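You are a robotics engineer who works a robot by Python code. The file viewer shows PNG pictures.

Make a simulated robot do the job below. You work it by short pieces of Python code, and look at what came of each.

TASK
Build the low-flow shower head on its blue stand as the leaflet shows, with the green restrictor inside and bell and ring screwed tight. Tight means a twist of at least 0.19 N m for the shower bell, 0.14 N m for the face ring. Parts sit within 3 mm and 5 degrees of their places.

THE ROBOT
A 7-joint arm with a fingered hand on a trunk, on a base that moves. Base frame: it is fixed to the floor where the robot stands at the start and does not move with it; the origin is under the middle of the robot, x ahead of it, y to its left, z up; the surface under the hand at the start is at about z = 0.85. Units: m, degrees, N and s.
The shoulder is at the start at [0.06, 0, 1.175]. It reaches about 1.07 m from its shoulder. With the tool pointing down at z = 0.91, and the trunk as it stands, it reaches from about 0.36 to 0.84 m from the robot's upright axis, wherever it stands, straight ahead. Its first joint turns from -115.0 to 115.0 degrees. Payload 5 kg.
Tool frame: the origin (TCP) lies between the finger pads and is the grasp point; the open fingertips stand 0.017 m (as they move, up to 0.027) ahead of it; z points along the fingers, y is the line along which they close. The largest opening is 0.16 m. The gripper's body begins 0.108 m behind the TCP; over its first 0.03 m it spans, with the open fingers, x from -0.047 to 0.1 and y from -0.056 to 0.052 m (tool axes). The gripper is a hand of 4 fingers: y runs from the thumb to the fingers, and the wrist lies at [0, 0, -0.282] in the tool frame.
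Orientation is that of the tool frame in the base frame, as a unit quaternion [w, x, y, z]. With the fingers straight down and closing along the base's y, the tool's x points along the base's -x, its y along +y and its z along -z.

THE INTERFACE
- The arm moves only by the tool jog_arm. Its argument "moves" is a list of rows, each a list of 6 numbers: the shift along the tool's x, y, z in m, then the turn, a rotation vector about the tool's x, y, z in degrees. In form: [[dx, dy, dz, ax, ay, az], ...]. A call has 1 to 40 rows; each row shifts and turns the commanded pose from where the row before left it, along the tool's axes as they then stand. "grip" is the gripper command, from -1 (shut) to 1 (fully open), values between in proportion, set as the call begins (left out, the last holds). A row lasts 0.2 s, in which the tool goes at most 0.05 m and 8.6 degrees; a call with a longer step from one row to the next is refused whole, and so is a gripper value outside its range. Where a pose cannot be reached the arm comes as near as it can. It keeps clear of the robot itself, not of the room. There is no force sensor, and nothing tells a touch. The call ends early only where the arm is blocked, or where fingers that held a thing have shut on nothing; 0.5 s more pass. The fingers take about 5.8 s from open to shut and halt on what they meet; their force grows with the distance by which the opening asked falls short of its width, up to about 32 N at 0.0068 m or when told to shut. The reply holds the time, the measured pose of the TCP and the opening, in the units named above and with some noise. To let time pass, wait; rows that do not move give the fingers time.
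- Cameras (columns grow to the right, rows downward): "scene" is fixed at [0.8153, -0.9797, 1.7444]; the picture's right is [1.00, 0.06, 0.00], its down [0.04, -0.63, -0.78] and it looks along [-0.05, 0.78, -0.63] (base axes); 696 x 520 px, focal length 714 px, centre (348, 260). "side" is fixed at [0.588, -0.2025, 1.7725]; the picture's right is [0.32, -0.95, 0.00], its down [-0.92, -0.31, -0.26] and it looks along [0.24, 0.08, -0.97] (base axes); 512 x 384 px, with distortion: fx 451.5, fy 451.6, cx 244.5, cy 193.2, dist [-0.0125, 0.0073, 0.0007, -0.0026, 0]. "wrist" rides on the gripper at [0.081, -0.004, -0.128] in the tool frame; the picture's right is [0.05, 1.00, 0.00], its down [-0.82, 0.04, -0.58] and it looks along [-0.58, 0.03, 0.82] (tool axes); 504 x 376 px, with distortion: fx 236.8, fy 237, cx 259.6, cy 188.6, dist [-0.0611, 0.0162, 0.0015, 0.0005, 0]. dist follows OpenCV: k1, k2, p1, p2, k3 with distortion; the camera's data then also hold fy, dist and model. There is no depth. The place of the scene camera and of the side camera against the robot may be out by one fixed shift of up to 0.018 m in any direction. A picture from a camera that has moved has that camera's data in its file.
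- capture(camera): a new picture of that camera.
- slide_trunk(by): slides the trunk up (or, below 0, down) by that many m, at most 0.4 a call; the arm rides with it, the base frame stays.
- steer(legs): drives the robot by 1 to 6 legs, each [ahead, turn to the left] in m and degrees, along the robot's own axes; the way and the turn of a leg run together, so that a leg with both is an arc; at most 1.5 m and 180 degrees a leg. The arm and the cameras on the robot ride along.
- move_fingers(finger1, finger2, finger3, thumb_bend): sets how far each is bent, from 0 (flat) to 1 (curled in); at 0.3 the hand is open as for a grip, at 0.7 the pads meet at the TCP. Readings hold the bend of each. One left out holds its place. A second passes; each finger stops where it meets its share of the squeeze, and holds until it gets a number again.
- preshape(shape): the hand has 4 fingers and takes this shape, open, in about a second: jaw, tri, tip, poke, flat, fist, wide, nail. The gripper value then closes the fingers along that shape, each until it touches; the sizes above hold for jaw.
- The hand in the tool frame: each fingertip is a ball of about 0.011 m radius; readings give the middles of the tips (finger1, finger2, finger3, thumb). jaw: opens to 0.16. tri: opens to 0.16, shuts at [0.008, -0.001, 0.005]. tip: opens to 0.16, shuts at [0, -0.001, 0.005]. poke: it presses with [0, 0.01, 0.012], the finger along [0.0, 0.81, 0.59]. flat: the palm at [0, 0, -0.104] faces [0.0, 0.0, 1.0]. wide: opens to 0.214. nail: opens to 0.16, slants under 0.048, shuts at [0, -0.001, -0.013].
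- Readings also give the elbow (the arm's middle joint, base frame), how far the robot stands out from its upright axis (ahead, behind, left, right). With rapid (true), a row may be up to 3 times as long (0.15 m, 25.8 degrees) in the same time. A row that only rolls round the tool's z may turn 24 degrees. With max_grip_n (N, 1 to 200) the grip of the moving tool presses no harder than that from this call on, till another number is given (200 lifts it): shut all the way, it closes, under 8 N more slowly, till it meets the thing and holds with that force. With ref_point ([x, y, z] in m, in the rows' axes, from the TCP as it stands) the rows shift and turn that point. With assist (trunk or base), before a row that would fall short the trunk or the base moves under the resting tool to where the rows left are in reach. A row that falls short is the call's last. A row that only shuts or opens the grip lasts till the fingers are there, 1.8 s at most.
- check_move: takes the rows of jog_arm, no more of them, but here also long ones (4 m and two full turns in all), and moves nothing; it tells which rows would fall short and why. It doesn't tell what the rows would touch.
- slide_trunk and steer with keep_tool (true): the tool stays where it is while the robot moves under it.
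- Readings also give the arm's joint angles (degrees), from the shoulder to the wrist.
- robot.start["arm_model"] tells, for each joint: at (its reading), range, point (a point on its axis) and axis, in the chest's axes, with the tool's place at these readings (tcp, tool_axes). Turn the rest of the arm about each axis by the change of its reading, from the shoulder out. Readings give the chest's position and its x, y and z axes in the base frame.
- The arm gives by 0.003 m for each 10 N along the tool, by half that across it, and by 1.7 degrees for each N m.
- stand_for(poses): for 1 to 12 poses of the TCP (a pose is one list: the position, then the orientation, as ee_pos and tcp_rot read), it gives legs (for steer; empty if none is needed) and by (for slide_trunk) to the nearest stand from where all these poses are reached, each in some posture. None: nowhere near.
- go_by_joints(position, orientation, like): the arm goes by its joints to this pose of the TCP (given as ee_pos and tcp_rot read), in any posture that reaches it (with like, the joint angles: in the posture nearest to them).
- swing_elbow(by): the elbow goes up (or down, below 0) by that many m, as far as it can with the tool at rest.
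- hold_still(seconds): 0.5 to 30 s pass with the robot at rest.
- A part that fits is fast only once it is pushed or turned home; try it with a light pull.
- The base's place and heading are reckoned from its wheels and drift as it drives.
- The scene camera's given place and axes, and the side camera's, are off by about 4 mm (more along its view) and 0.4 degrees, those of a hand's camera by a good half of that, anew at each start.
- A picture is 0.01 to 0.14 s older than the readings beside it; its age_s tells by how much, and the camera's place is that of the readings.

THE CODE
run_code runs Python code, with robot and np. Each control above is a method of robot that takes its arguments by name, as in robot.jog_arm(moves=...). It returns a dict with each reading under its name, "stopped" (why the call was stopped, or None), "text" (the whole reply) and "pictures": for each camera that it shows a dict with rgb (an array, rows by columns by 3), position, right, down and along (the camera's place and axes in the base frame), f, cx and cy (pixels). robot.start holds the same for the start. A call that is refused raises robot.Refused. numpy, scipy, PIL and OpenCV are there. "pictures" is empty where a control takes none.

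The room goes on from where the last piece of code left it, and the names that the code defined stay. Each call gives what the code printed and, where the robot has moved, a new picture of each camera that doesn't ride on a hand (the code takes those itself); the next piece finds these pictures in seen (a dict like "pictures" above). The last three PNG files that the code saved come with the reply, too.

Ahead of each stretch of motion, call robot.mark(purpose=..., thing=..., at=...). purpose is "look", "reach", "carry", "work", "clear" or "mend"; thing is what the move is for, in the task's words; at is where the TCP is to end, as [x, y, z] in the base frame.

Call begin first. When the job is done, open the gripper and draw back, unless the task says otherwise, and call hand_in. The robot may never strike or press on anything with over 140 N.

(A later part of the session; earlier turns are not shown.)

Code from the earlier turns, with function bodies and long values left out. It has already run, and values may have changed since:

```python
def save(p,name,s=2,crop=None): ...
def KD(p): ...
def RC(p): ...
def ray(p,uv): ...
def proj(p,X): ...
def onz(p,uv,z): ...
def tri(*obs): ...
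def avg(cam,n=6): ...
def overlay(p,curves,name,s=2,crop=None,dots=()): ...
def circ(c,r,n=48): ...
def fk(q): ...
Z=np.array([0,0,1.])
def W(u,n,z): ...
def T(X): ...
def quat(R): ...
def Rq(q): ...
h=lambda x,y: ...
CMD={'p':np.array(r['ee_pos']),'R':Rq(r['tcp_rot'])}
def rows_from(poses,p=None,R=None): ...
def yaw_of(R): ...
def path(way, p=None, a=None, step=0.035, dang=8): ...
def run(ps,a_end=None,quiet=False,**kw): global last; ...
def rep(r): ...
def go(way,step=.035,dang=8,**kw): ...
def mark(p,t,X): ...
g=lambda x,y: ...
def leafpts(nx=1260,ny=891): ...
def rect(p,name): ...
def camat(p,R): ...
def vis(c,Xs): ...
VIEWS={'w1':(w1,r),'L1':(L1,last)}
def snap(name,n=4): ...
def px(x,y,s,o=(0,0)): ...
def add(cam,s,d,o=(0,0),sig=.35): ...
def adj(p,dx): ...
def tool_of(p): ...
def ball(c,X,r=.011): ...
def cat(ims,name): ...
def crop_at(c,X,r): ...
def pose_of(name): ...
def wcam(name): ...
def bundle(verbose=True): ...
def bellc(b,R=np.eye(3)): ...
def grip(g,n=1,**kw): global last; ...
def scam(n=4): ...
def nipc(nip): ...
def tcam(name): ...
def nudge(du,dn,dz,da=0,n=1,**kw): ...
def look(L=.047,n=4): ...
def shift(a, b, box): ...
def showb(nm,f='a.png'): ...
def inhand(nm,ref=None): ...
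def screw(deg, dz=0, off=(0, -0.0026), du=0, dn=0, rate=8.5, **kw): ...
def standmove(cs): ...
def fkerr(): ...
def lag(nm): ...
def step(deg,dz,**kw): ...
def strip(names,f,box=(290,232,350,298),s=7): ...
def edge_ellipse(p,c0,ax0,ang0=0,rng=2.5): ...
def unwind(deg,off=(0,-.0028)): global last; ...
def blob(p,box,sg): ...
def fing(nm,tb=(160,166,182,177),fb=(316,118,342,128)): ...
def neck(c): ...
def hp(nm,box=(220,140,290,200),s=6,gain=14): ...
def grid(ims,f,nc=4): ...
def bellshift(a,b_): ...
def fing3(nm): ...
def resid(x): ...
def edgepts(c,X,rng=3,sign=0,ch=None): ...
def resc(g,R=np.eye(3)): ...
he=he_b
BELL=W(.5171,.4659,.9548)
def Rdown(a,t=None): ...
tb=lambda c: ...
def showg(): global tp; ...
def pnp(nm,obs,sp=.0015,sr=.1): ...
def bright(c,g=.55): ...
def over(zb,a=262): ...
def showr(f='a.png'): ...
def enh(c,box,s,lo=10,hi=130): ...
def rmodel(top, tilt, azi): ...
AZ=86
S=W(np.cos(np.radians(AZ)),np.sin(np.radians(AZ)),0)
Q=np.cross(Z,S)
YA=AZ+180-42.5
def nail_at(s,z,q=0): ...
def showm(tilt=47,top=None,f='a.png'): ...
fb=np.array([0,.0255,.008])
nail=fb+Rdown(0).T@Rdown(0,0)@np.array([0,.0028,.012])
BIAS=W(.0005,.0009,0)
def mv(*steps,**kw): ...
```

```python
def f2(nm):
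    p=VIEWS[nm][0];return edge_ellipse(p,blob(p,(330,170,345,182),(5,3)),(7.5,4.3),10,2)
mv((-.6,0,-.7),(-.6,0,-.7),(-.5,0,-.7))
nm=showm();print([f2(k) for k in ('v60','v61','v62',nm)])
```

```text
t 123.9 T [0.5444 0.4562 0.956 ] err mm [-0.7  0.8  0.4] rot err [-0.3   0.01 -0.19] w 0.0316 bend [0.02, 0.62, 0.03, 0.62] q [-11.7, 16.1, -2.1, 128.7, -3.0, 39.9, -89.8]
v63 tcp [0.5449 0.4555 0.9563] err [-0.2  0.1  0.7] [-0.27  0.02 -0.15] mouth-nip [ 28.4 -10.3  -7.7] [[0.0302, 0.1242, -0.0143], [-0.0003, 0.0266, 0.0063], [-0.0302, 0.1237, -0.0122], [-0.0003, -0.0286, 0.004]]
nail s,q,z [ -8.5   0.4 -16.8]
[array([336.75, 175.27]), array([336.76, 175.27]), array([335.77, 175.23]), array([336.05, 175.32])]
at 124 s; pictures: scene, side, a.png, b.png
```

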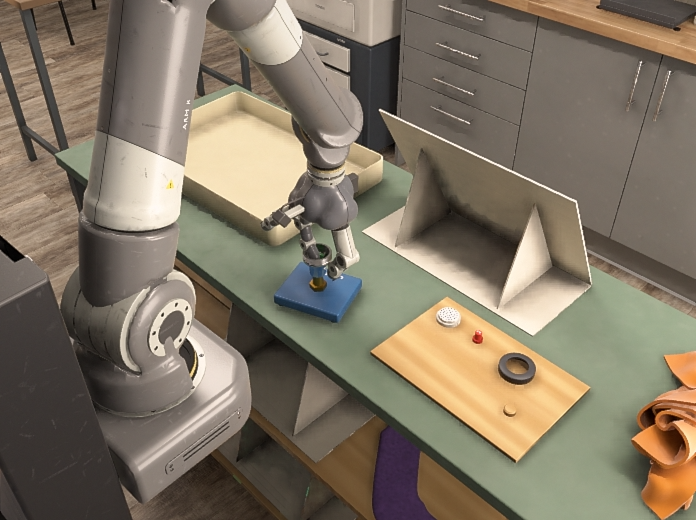

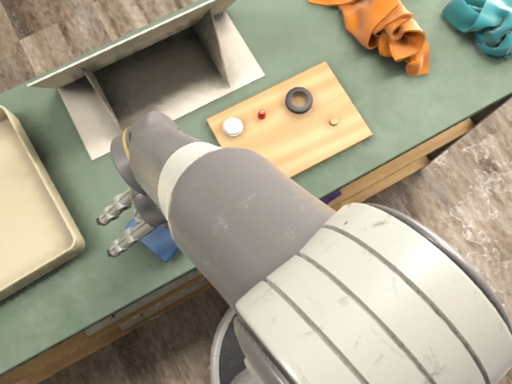

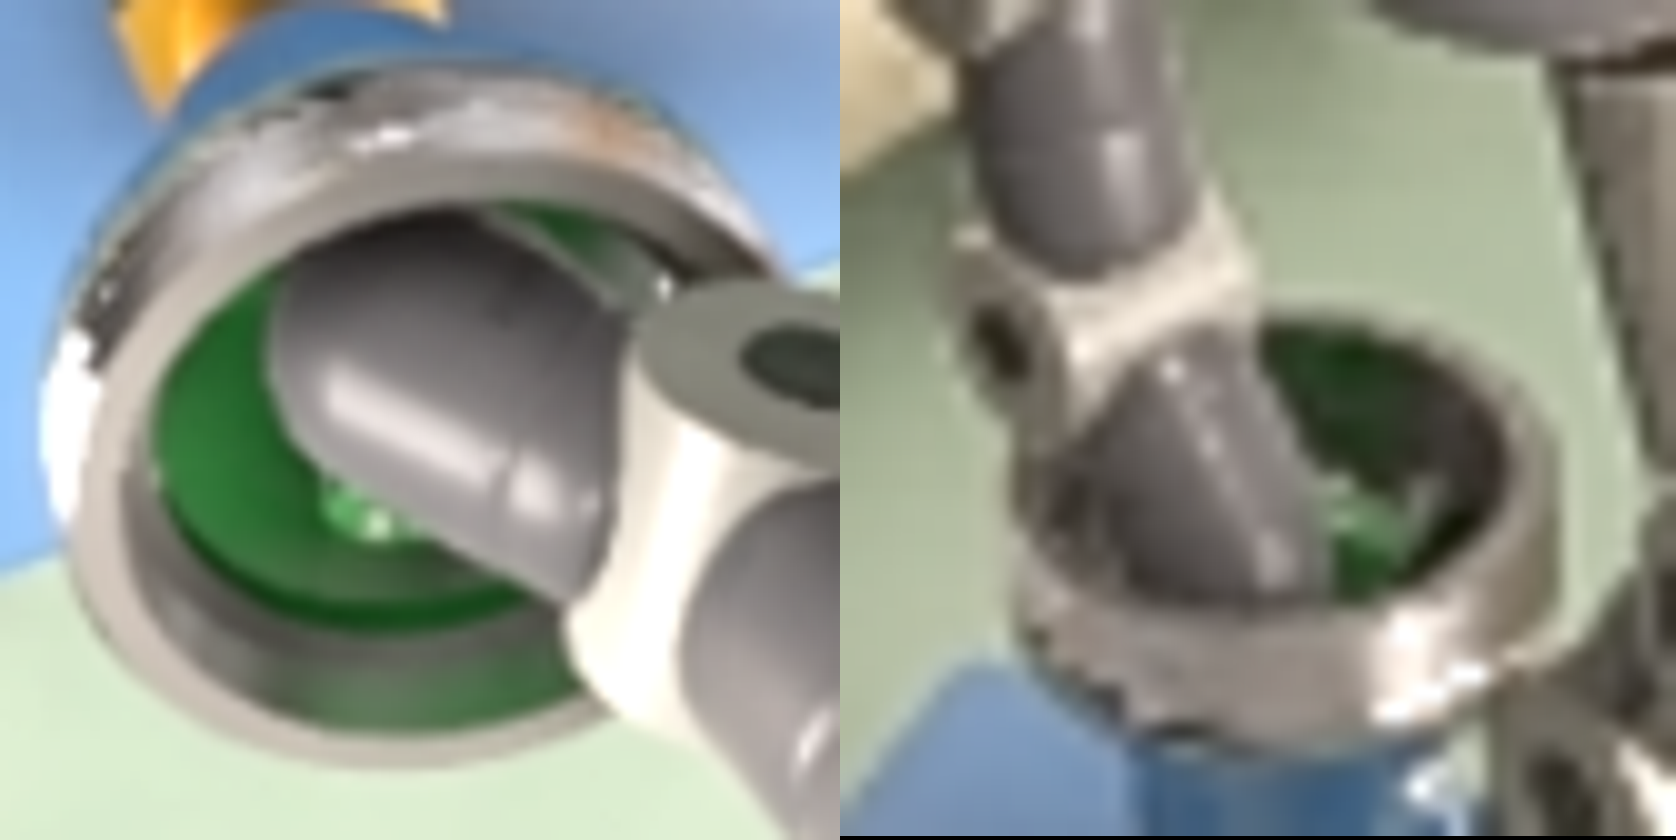

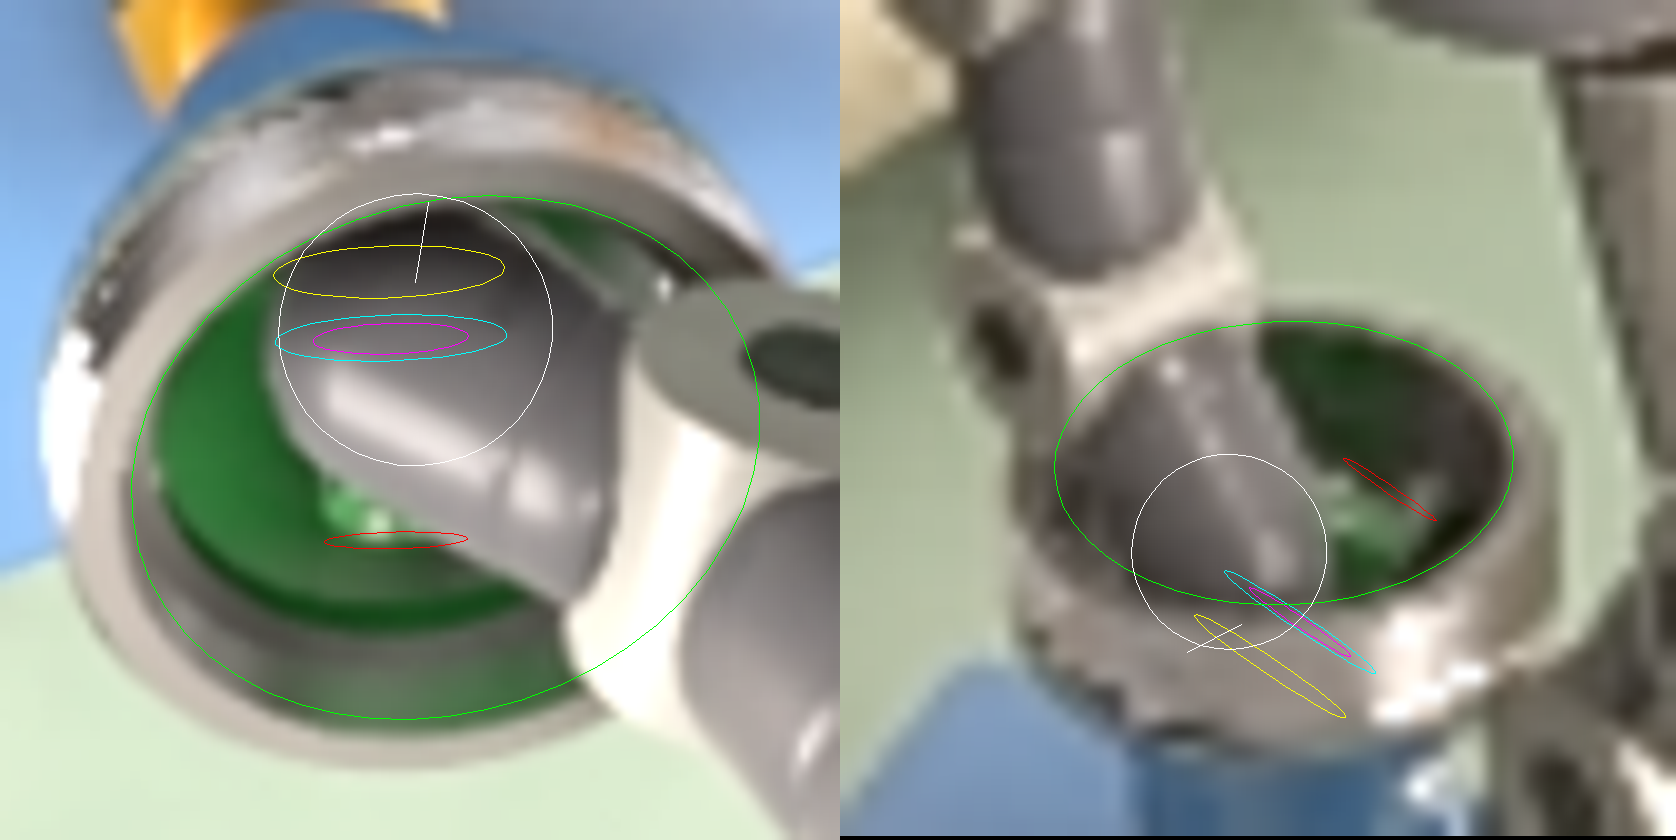

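```python
mv((-.2,0,-.6),(-.2,0,-.6),(-.1,0,-.6))
nm=showm(35,BELL+(8.7*S-9*Z)/1000);print([f2(k) for k in ('v61','v62','v63',nm)])
```

```text
t 124.6 T [0.5439 0.4562 0.9555] err mm [-1.2  1.2  1.7] rot err [-0.37 -0.14 -0.09] w 0.032 bend [0.02, 0.63, 0.03, 0.62] q [-11.6, 16.2, -2.0, 128.7, -2.8, 39.7, -89.8]
v64 tcp [0.5442 0.4563 0.9553] err [-0.9  1.4  1.5] [-0.39 -0.09 -0.11] mouth-nip [27.6 -9.4 -8.8] [[0.0302, 0.1242, -0.0143], [-0.0003, 0.0266, 0.0063], [-0.0302, 0.1237, -0.0122], [-0.0003, -0.0286, 0.004]]
nail s,q,z [ -7.7   1.2 -17.8]
[array([336.76, 175.27]), array([335.77, 175.23]), array([336.05, 175.32]), array([335.78, 175.35])]
at 125 s; pictures: scene, side, a.png, b.png
```

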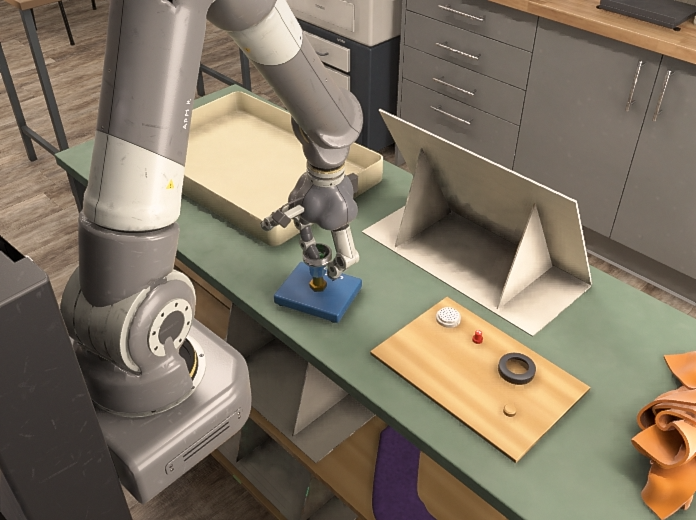

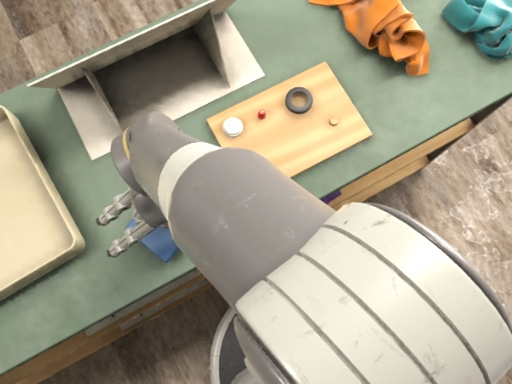

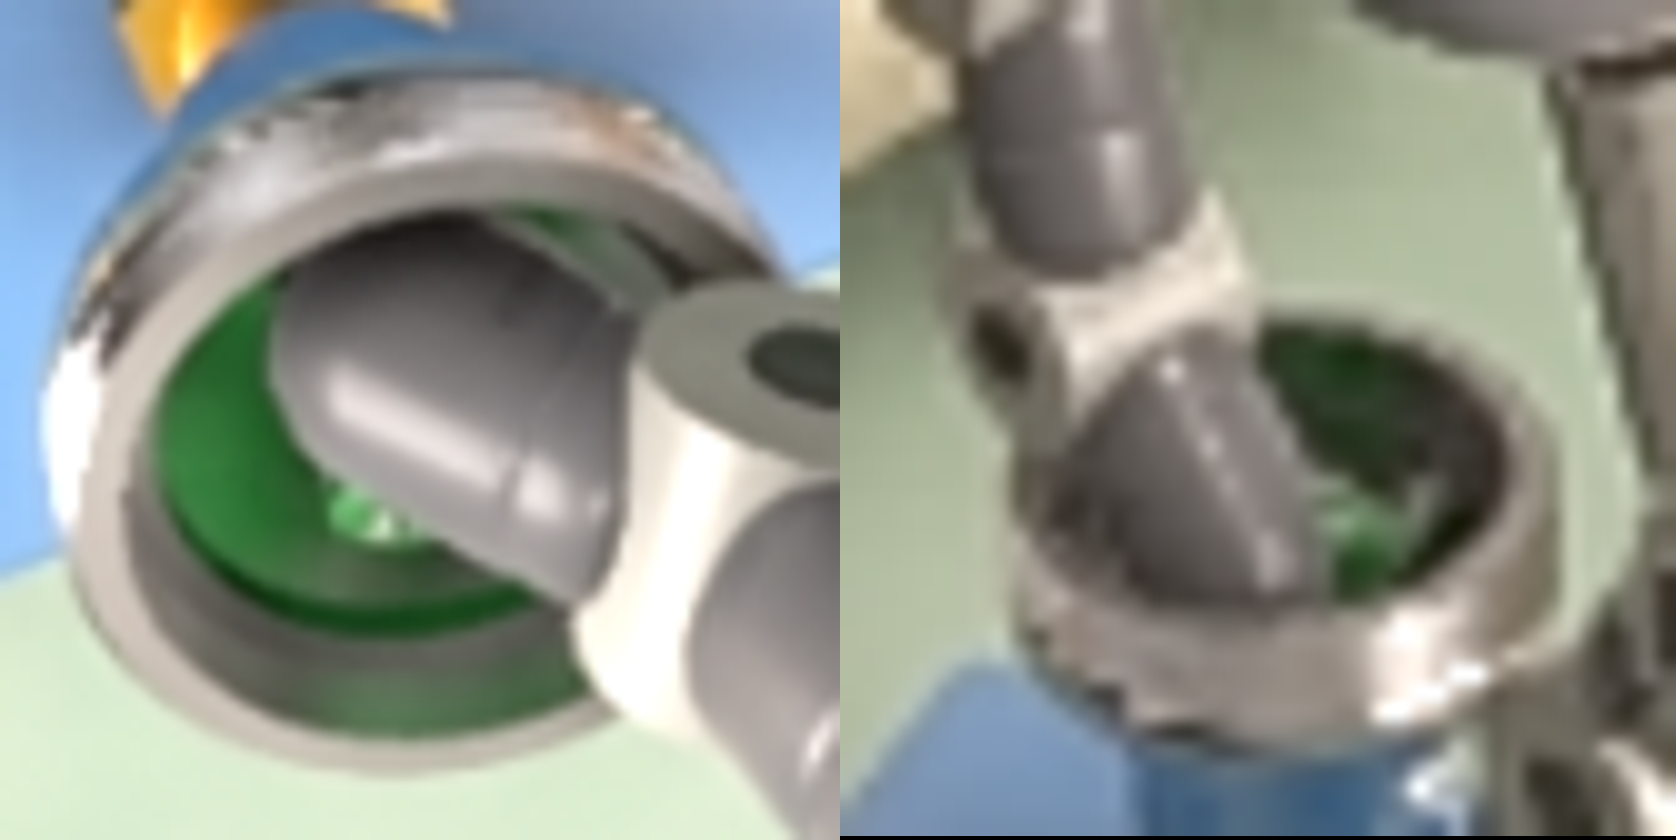

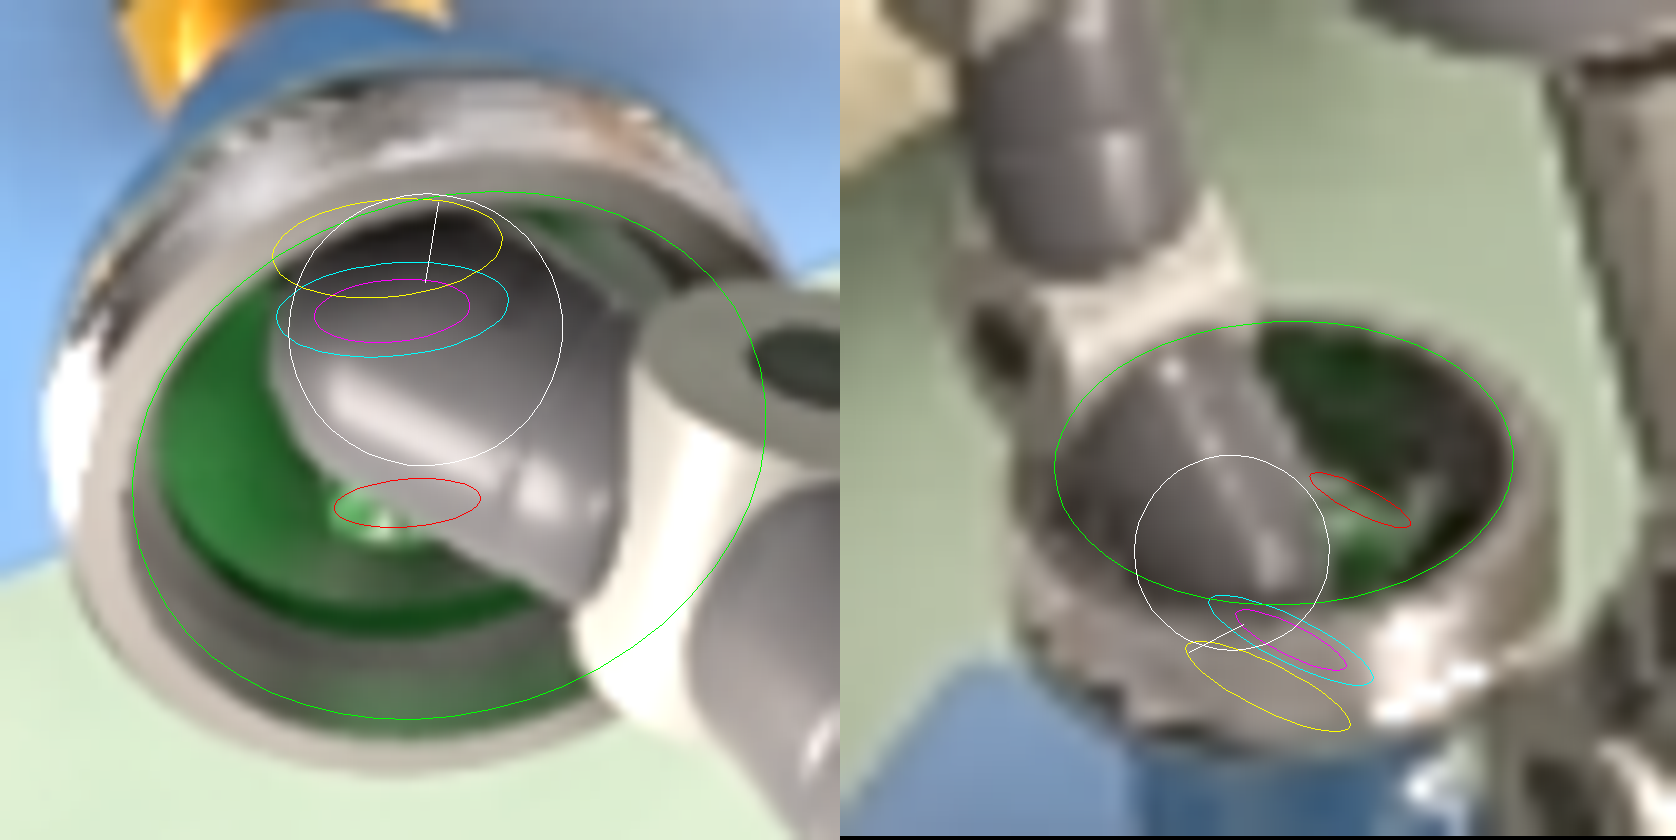

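```python
mv((0,0,2),(-.5,0,2),(-.5,0,2),(0,0,3),(0,0,4),(0,0,5))
nm=showm(35,BELL+(8.7*S-9*Z)/1000)
```

```text
t 126.2 T [0.5455 0.4534 0.9718] err mm [ 0.5 -0.5  0. ] rot err [-0.26 -0.1  -0.19] w 0.032 bend [0.02, 0.62, 0.03, 0.62] q [-11.8, 13.8, -2.2, 128.6, -4.4, 42.6, -89.9]
v65 tcp [0.5453 0.4533 0.9719] err [ 0.3 -0.6  0.1] [-0.2  -0.06 -0.18] mouth-nip [ 28.9 -12.4   7.9] [[0.0302, 0.1242, -0.0143], [-0.0005, 0.0278, 0.0072], [-0.0302, 0.1237, -0.0122], [-0.0003, -0.0286, 0.004]]
nail s,q,z [-10.7  -0.2  -1.3]
at 126 s; pictures: scene, side, a.png, b.png
```

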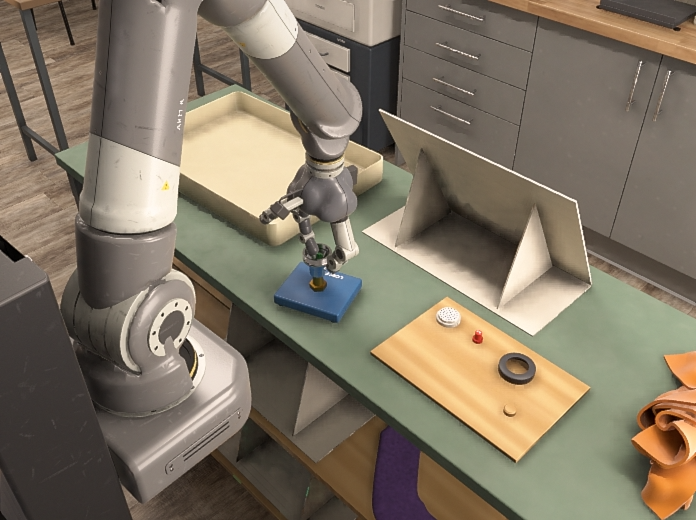

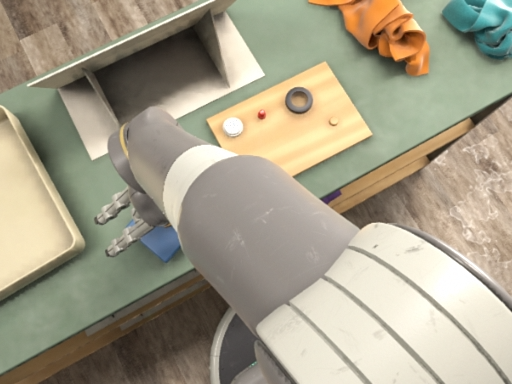

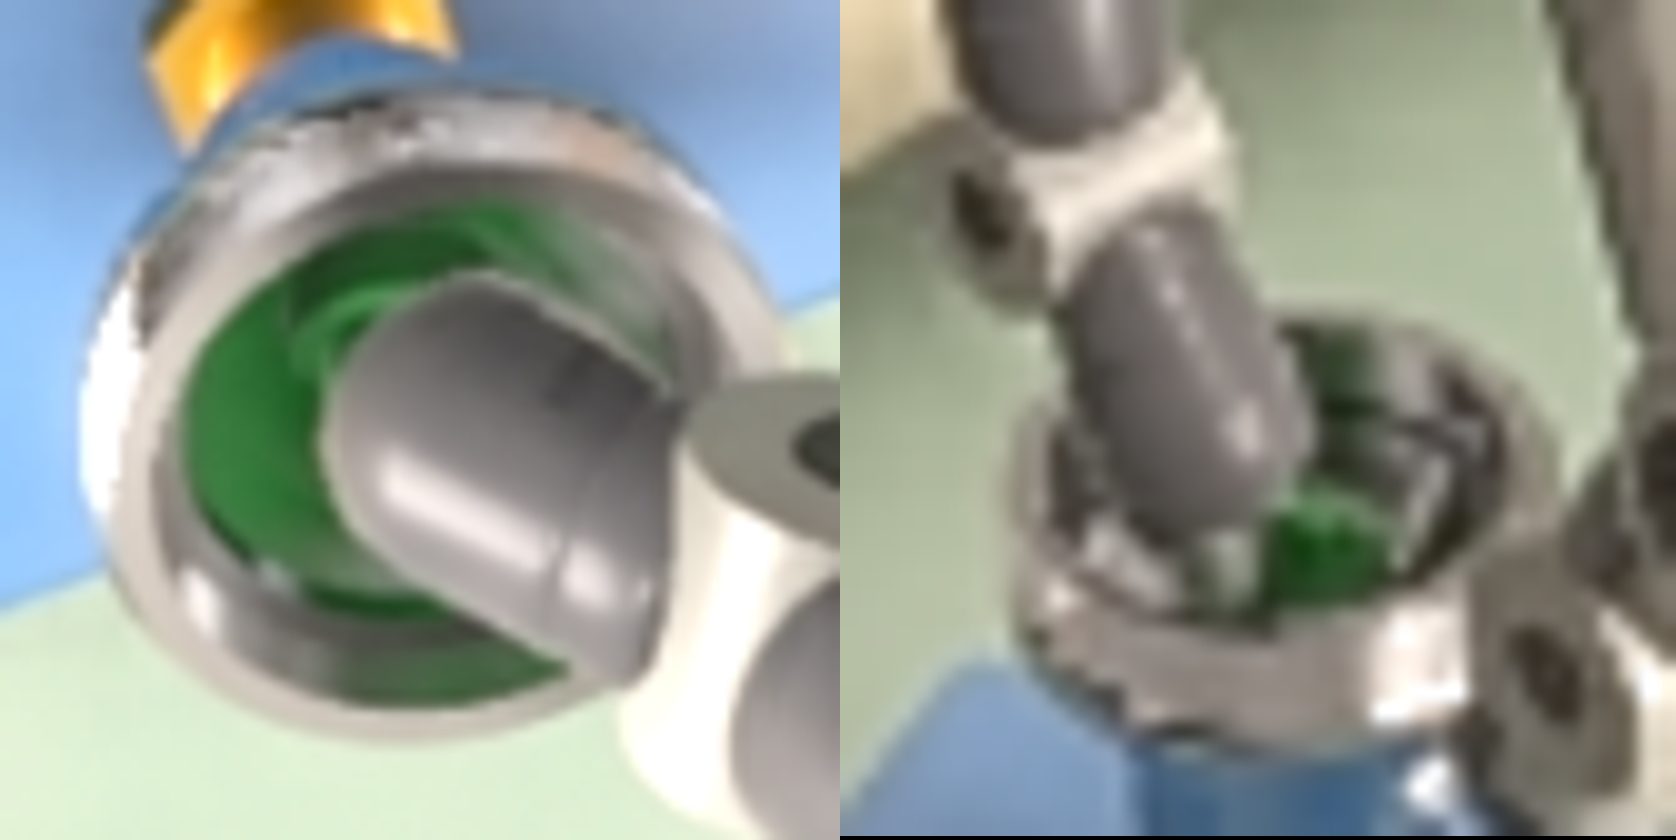

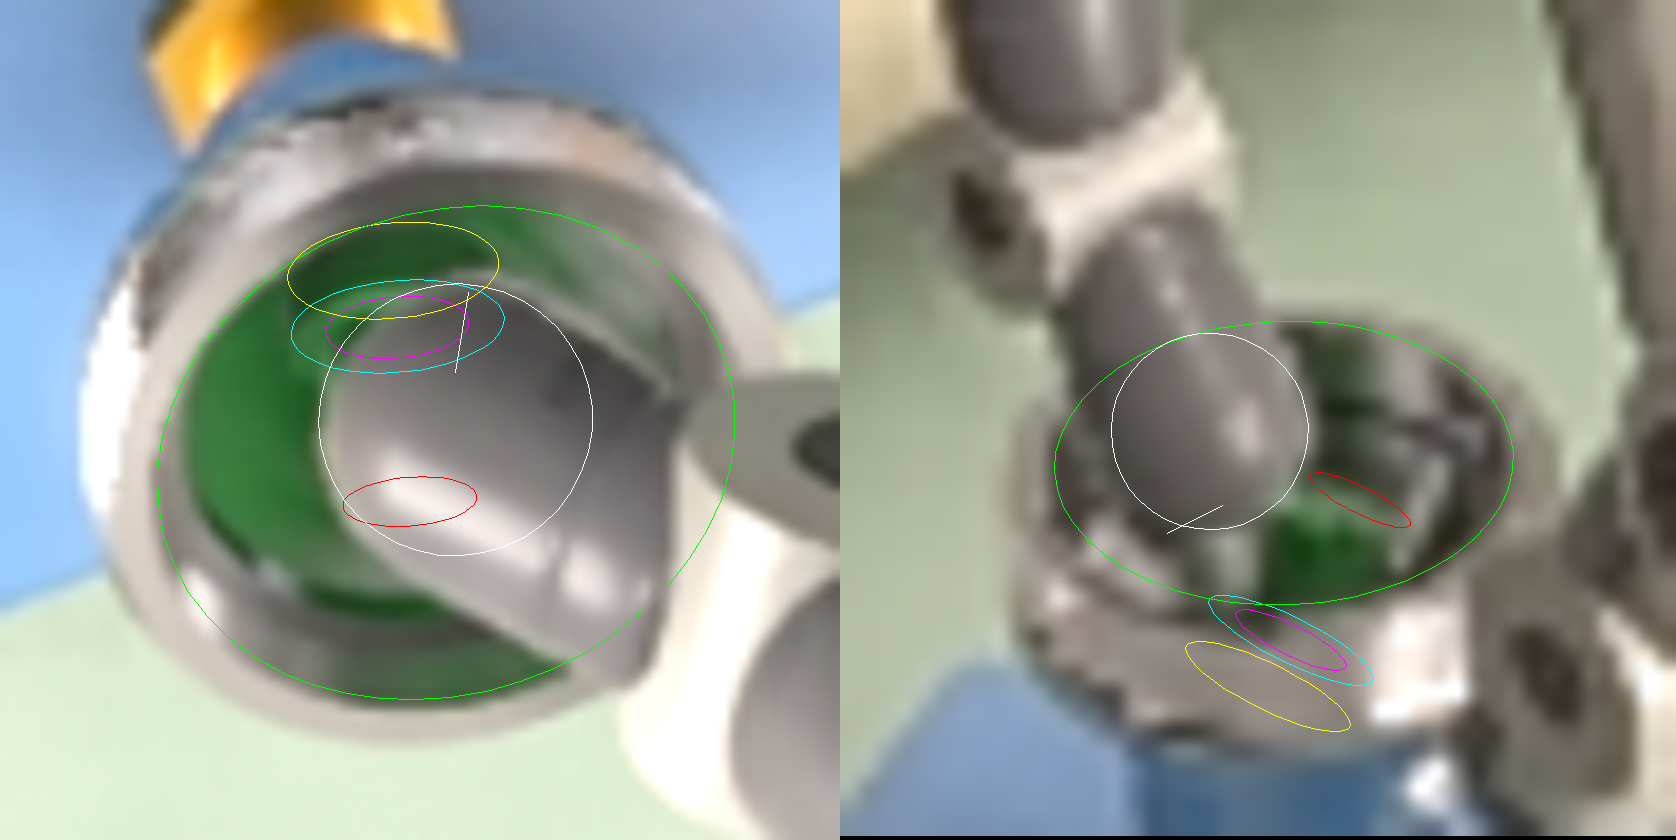

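```python
BIAS=W(0,.0003,0)
go([(nail_at(4,-1,1)+BIAS,YA,.006),(nail_at(11,-4,1)+BIAS,YA,.004),(nail_at(11,-8.3,1)+BIAS,YA,.0022)])
nm=showm(29,BELL+(7.6*S-8.8*Z)/1000);print([f2(k) for k in ('v61','v65',nm)])
```

```text
t 128.0 T [0.5447 0.4753 0.9653] err mm [-0.8  0.   0.3] rot err [-0.2   0.05 -0.19] w 0.0322 bend [0.02, 0.62, 0.03, 0.62] q [-11.1, 17.2, -2.1, 125.0, -4.3, 43.0, -90.7]
v66 tcp [0.5447 0.4756 0.9644] err [-0.8  0.3 -0.5] [-0.2   0.07 -0.16] mouth-nip [28.3  9.7  0.4] [[0.0302, 0.1242, -0.0143], [0.0002, 0.0271, 0.0065], [-0.0302, 0.1237, -0.0122], [-0.0003, -0.0286, 0.004]]
nail s,q,z [11.5  1.9 -8.7]
[array([336.76, 175.27]), array([337.3 , 175.29]), array([337.1 , 175.33])]
at 128 s; pictures: scene, side, a.png, b.png
```

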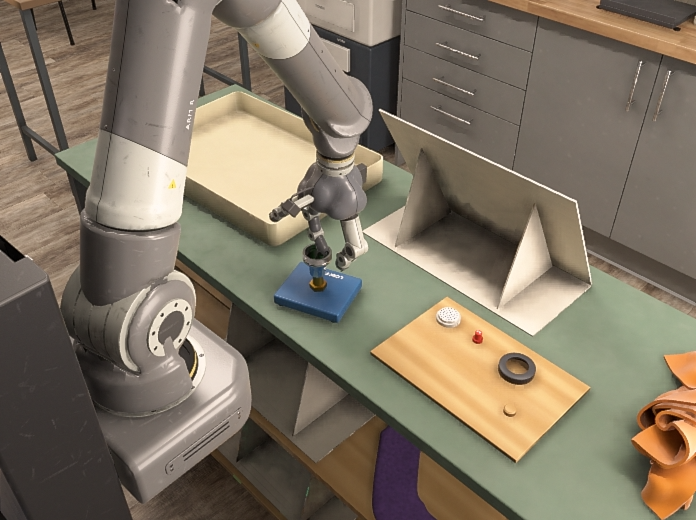

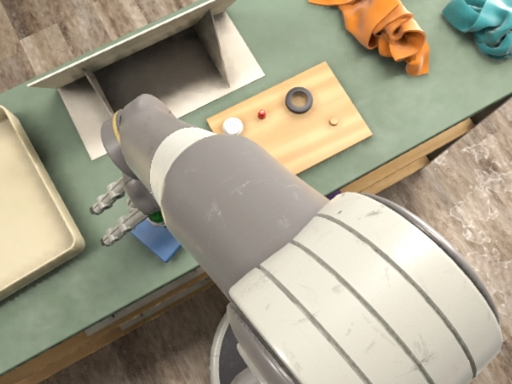

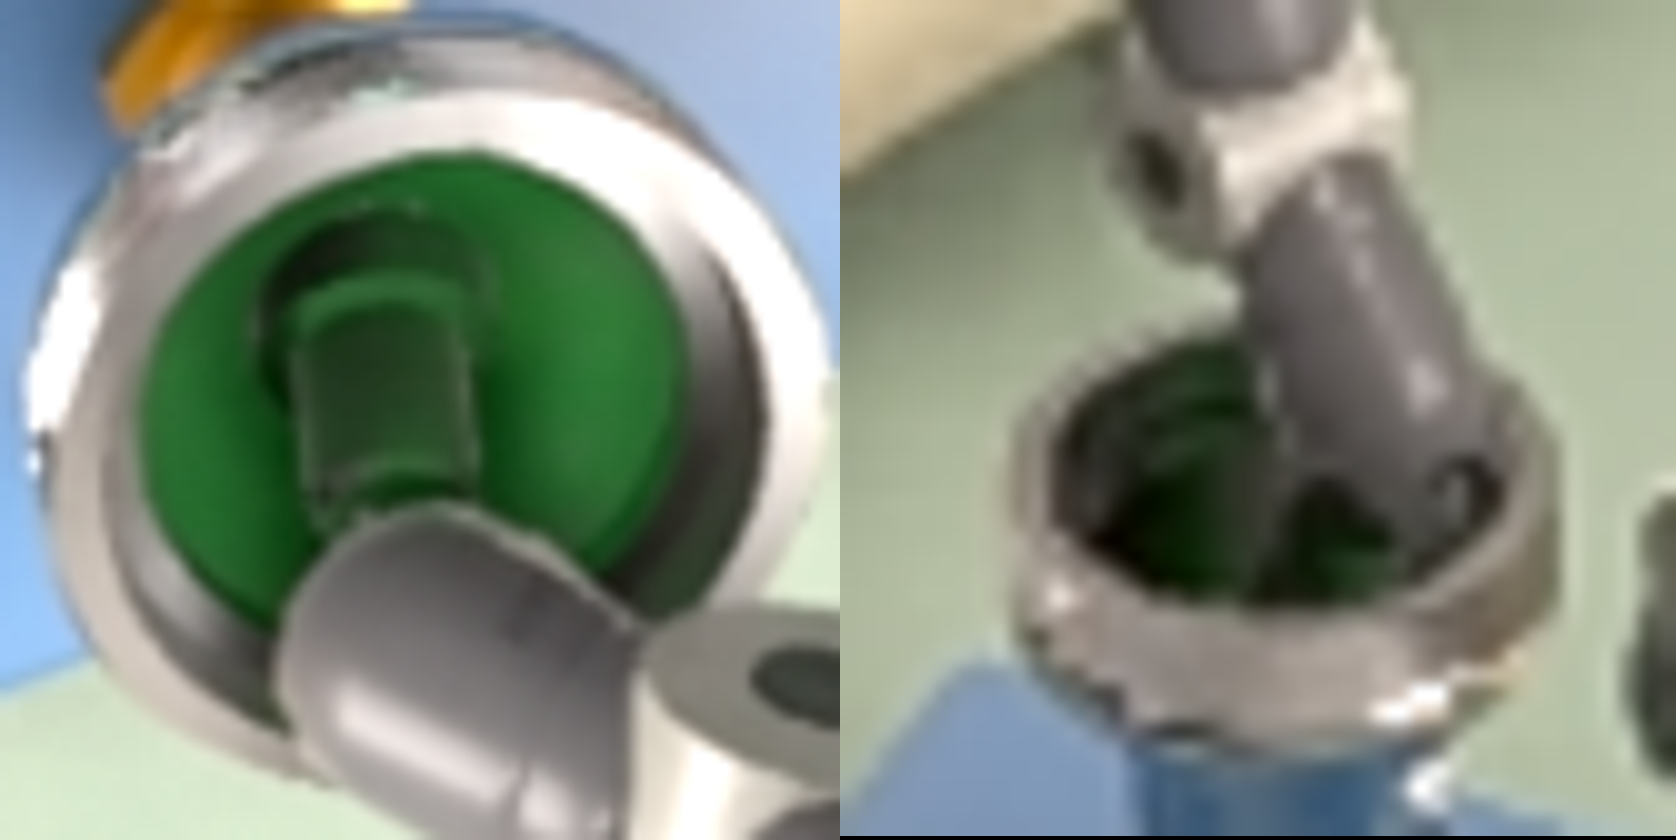

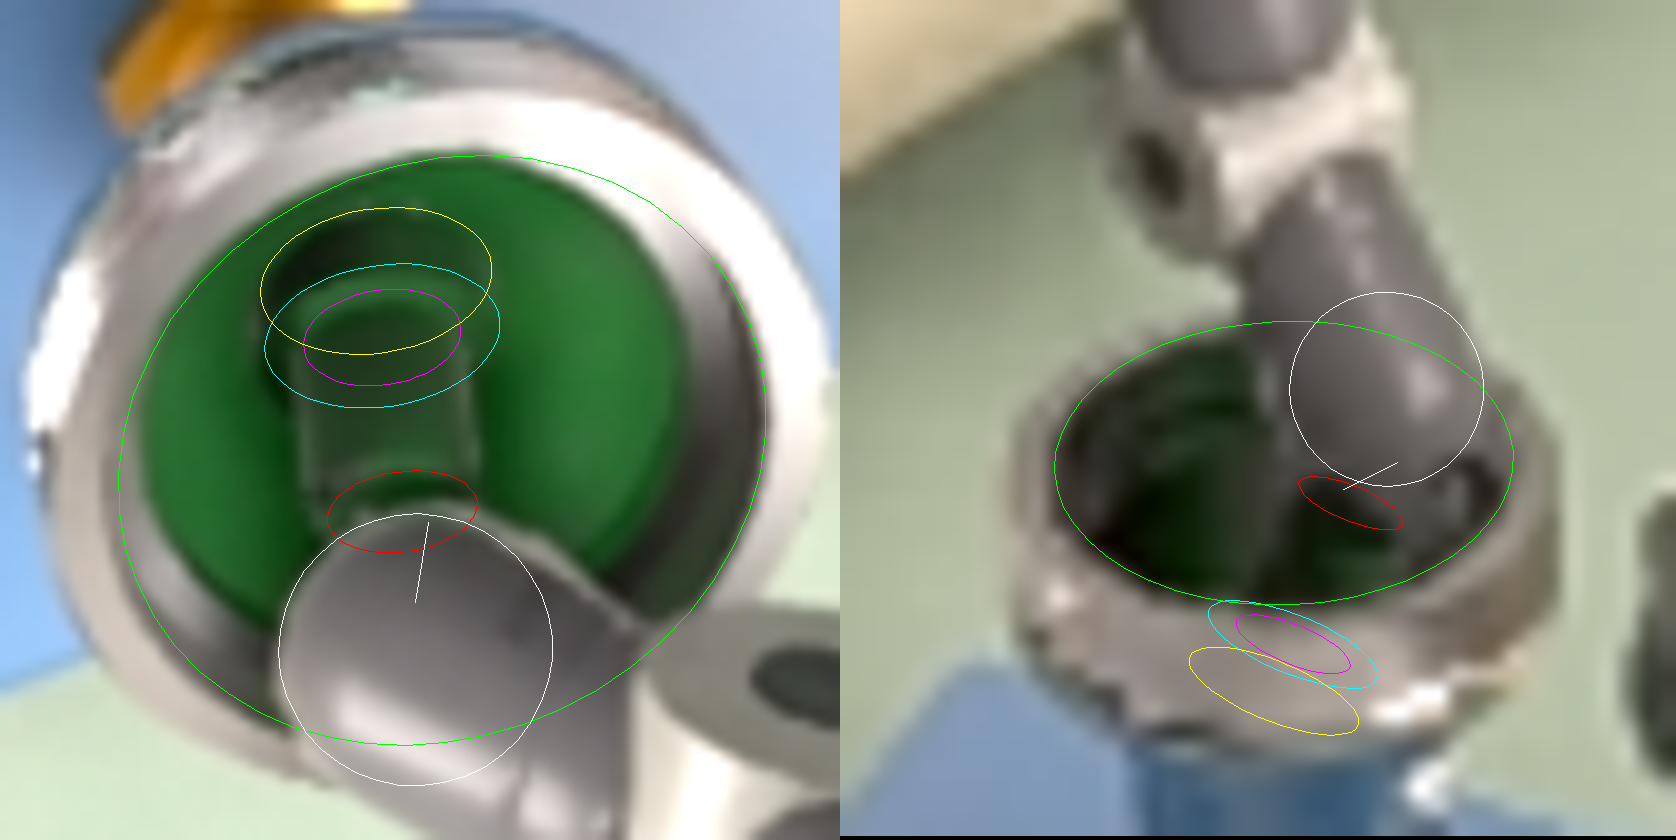

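```python
mv(*[(-1.2,-.2,-.15)]*5)
nm=showm(15,BELL+(3.8*S-9*Z)/1000);print([f2(k) for k in ('v61','v66',nm)])
```

```text
t 129.3 T [0.5457 0.4698 0.9631] err mm [-0.4  0.6 -1.1] rot err [-0.2   0.05 -0.19] w 0.0315 bend [0.02, 0.62, 0.03, 0.62] q [-11.1, 16.6, -2.0, 126.2, -4.2, 42.3, -90.3]
v67 tcp [0.5461 0.4695 0.9629] err [ 0.   0.3 -1.3] [-0.15  0.04 -0.17] mouth-nip [29.8  3.7 -1.1] [[0.0302, 0.1242, -0.0143], [-0.0002, 0.0263, 0.006], [-0.0302, 0.1237, -0.0122], [-0.0003, -0.0286, 0.004]]
nail s,q,z [  5.5   0.1 -10.3]
[array([336.76, 175.27]), array([337.1 , 175.33]), array([335.81, 175.19])]
at 129 s; pictures: scene, side, a.png, b.png
```

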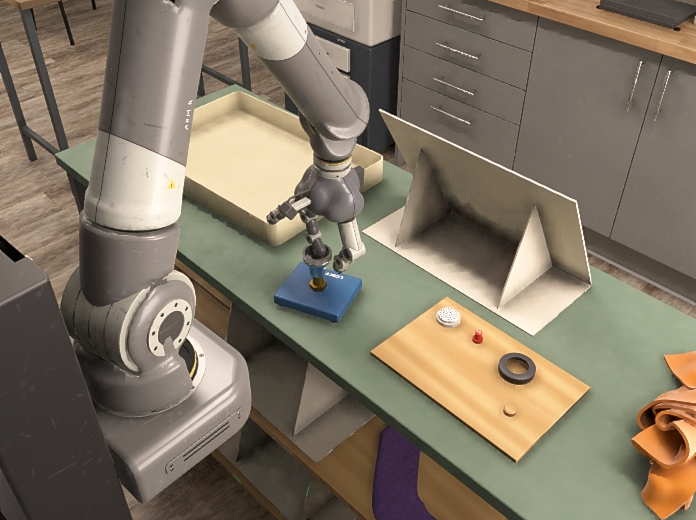

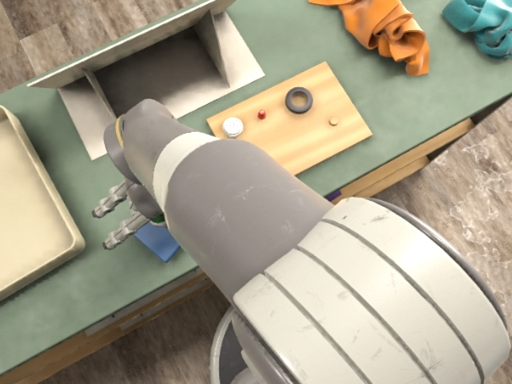

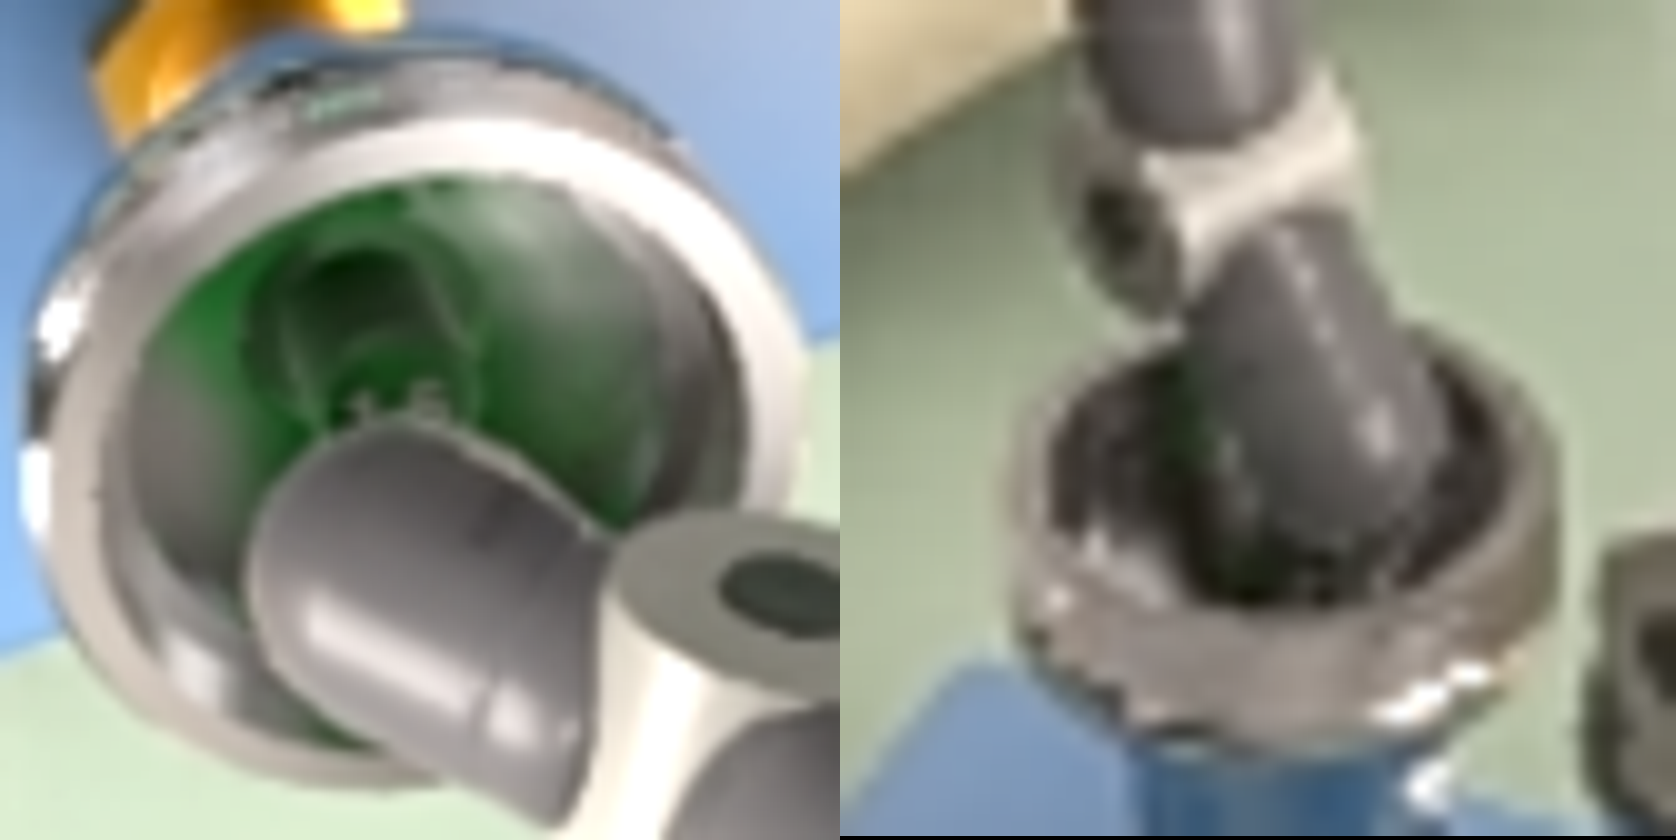

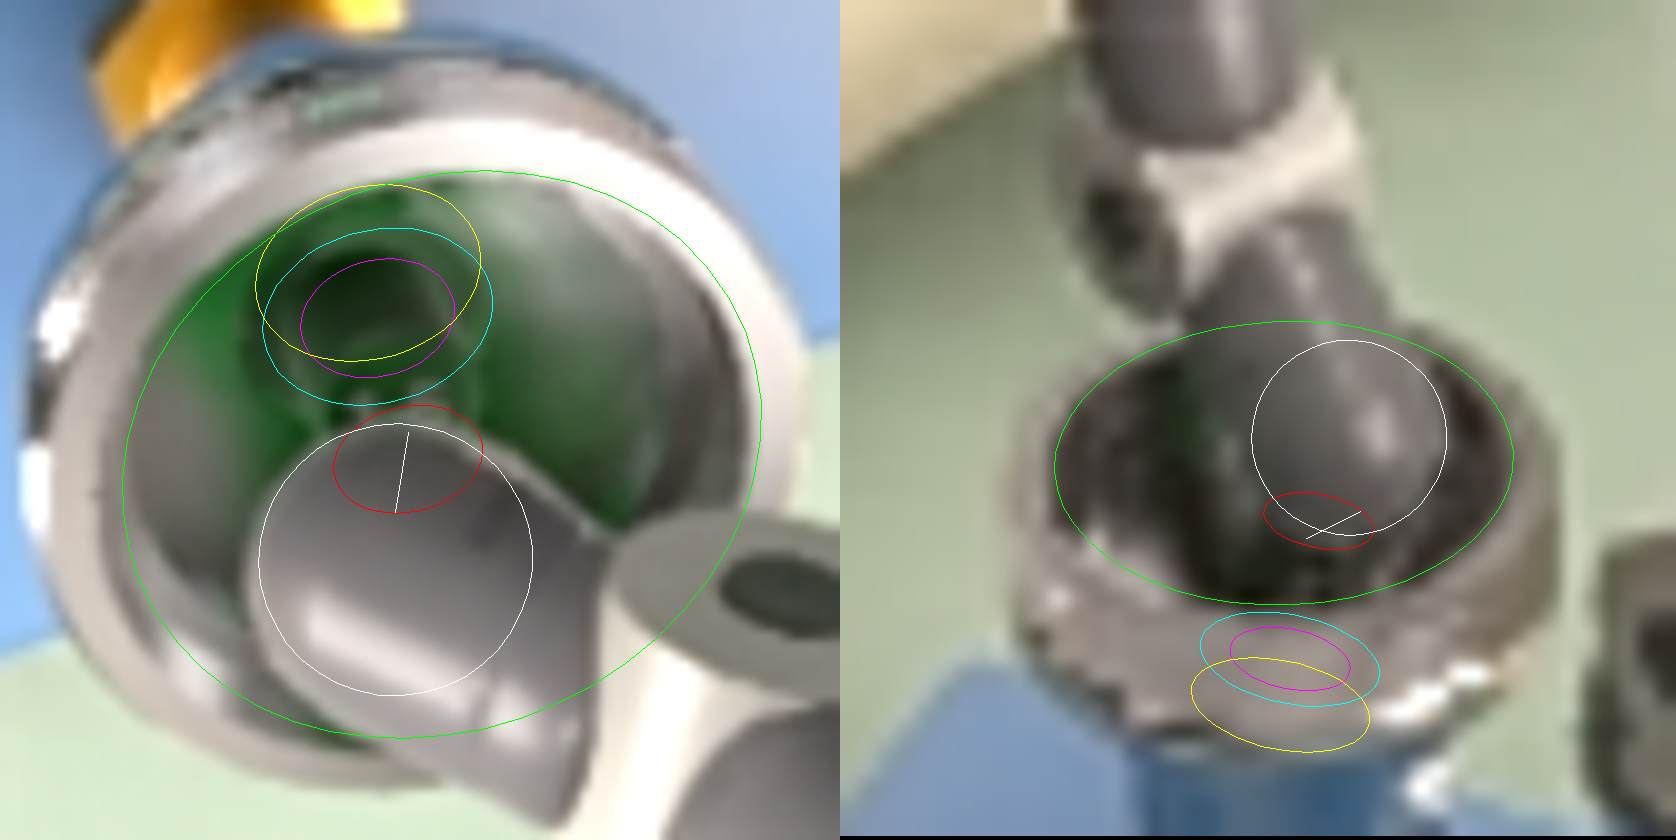

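```python
c=adj(wcam(nm),he);cu,_=rmodel(BELL-.010*Z,0,AZ)
overlay(enh(c,0,0,5,120),cu,'c.png',12,crop_at(c,BELL-.012*Z,36))
mark('work','green restrictor',nail_at(1,-12))
mv((-2,0,0),(-2,0,-.5),(0,0,-1.3),(0,0,-1.3))
nm=showm(0,BELL-.010*Z);print([f2(k) for k in ('v61','v67',nm)])
```

```text
t 130.6 T [0.5449 0.4653 0.9625] err mm [-0.9  0.1  1.4] rot err [-0.41 -0.03 -0.19] w 0.0328 bend [0.02, 0.63, 0.03, 0.62] q [-11.1, 16.3, -1.8, 127.0, -3.7, 41.6, -90.3]
v68 tcp [0.5448 0.4653 0.9622] err [-1.   0.1  1.1] [-0.37 -0.01 -0.25] mouth-nip [28.3 -0.5 -1.8] [[0.0302, 0.1242, -0.0143], [-0.0002, 0.0263, 0.006], [-0.0302, 0.1237, -0.0122], [-0.0003, -0.0286, 0.004]]
nail s,q,z [  1.2   1.2 -10.9]
[array([336.76, 175.27]), array([335.81, 175.19]), array([336.45, 175.51])]
at 131 s; pictures: scene, side, c.png, a.png, b.png
```

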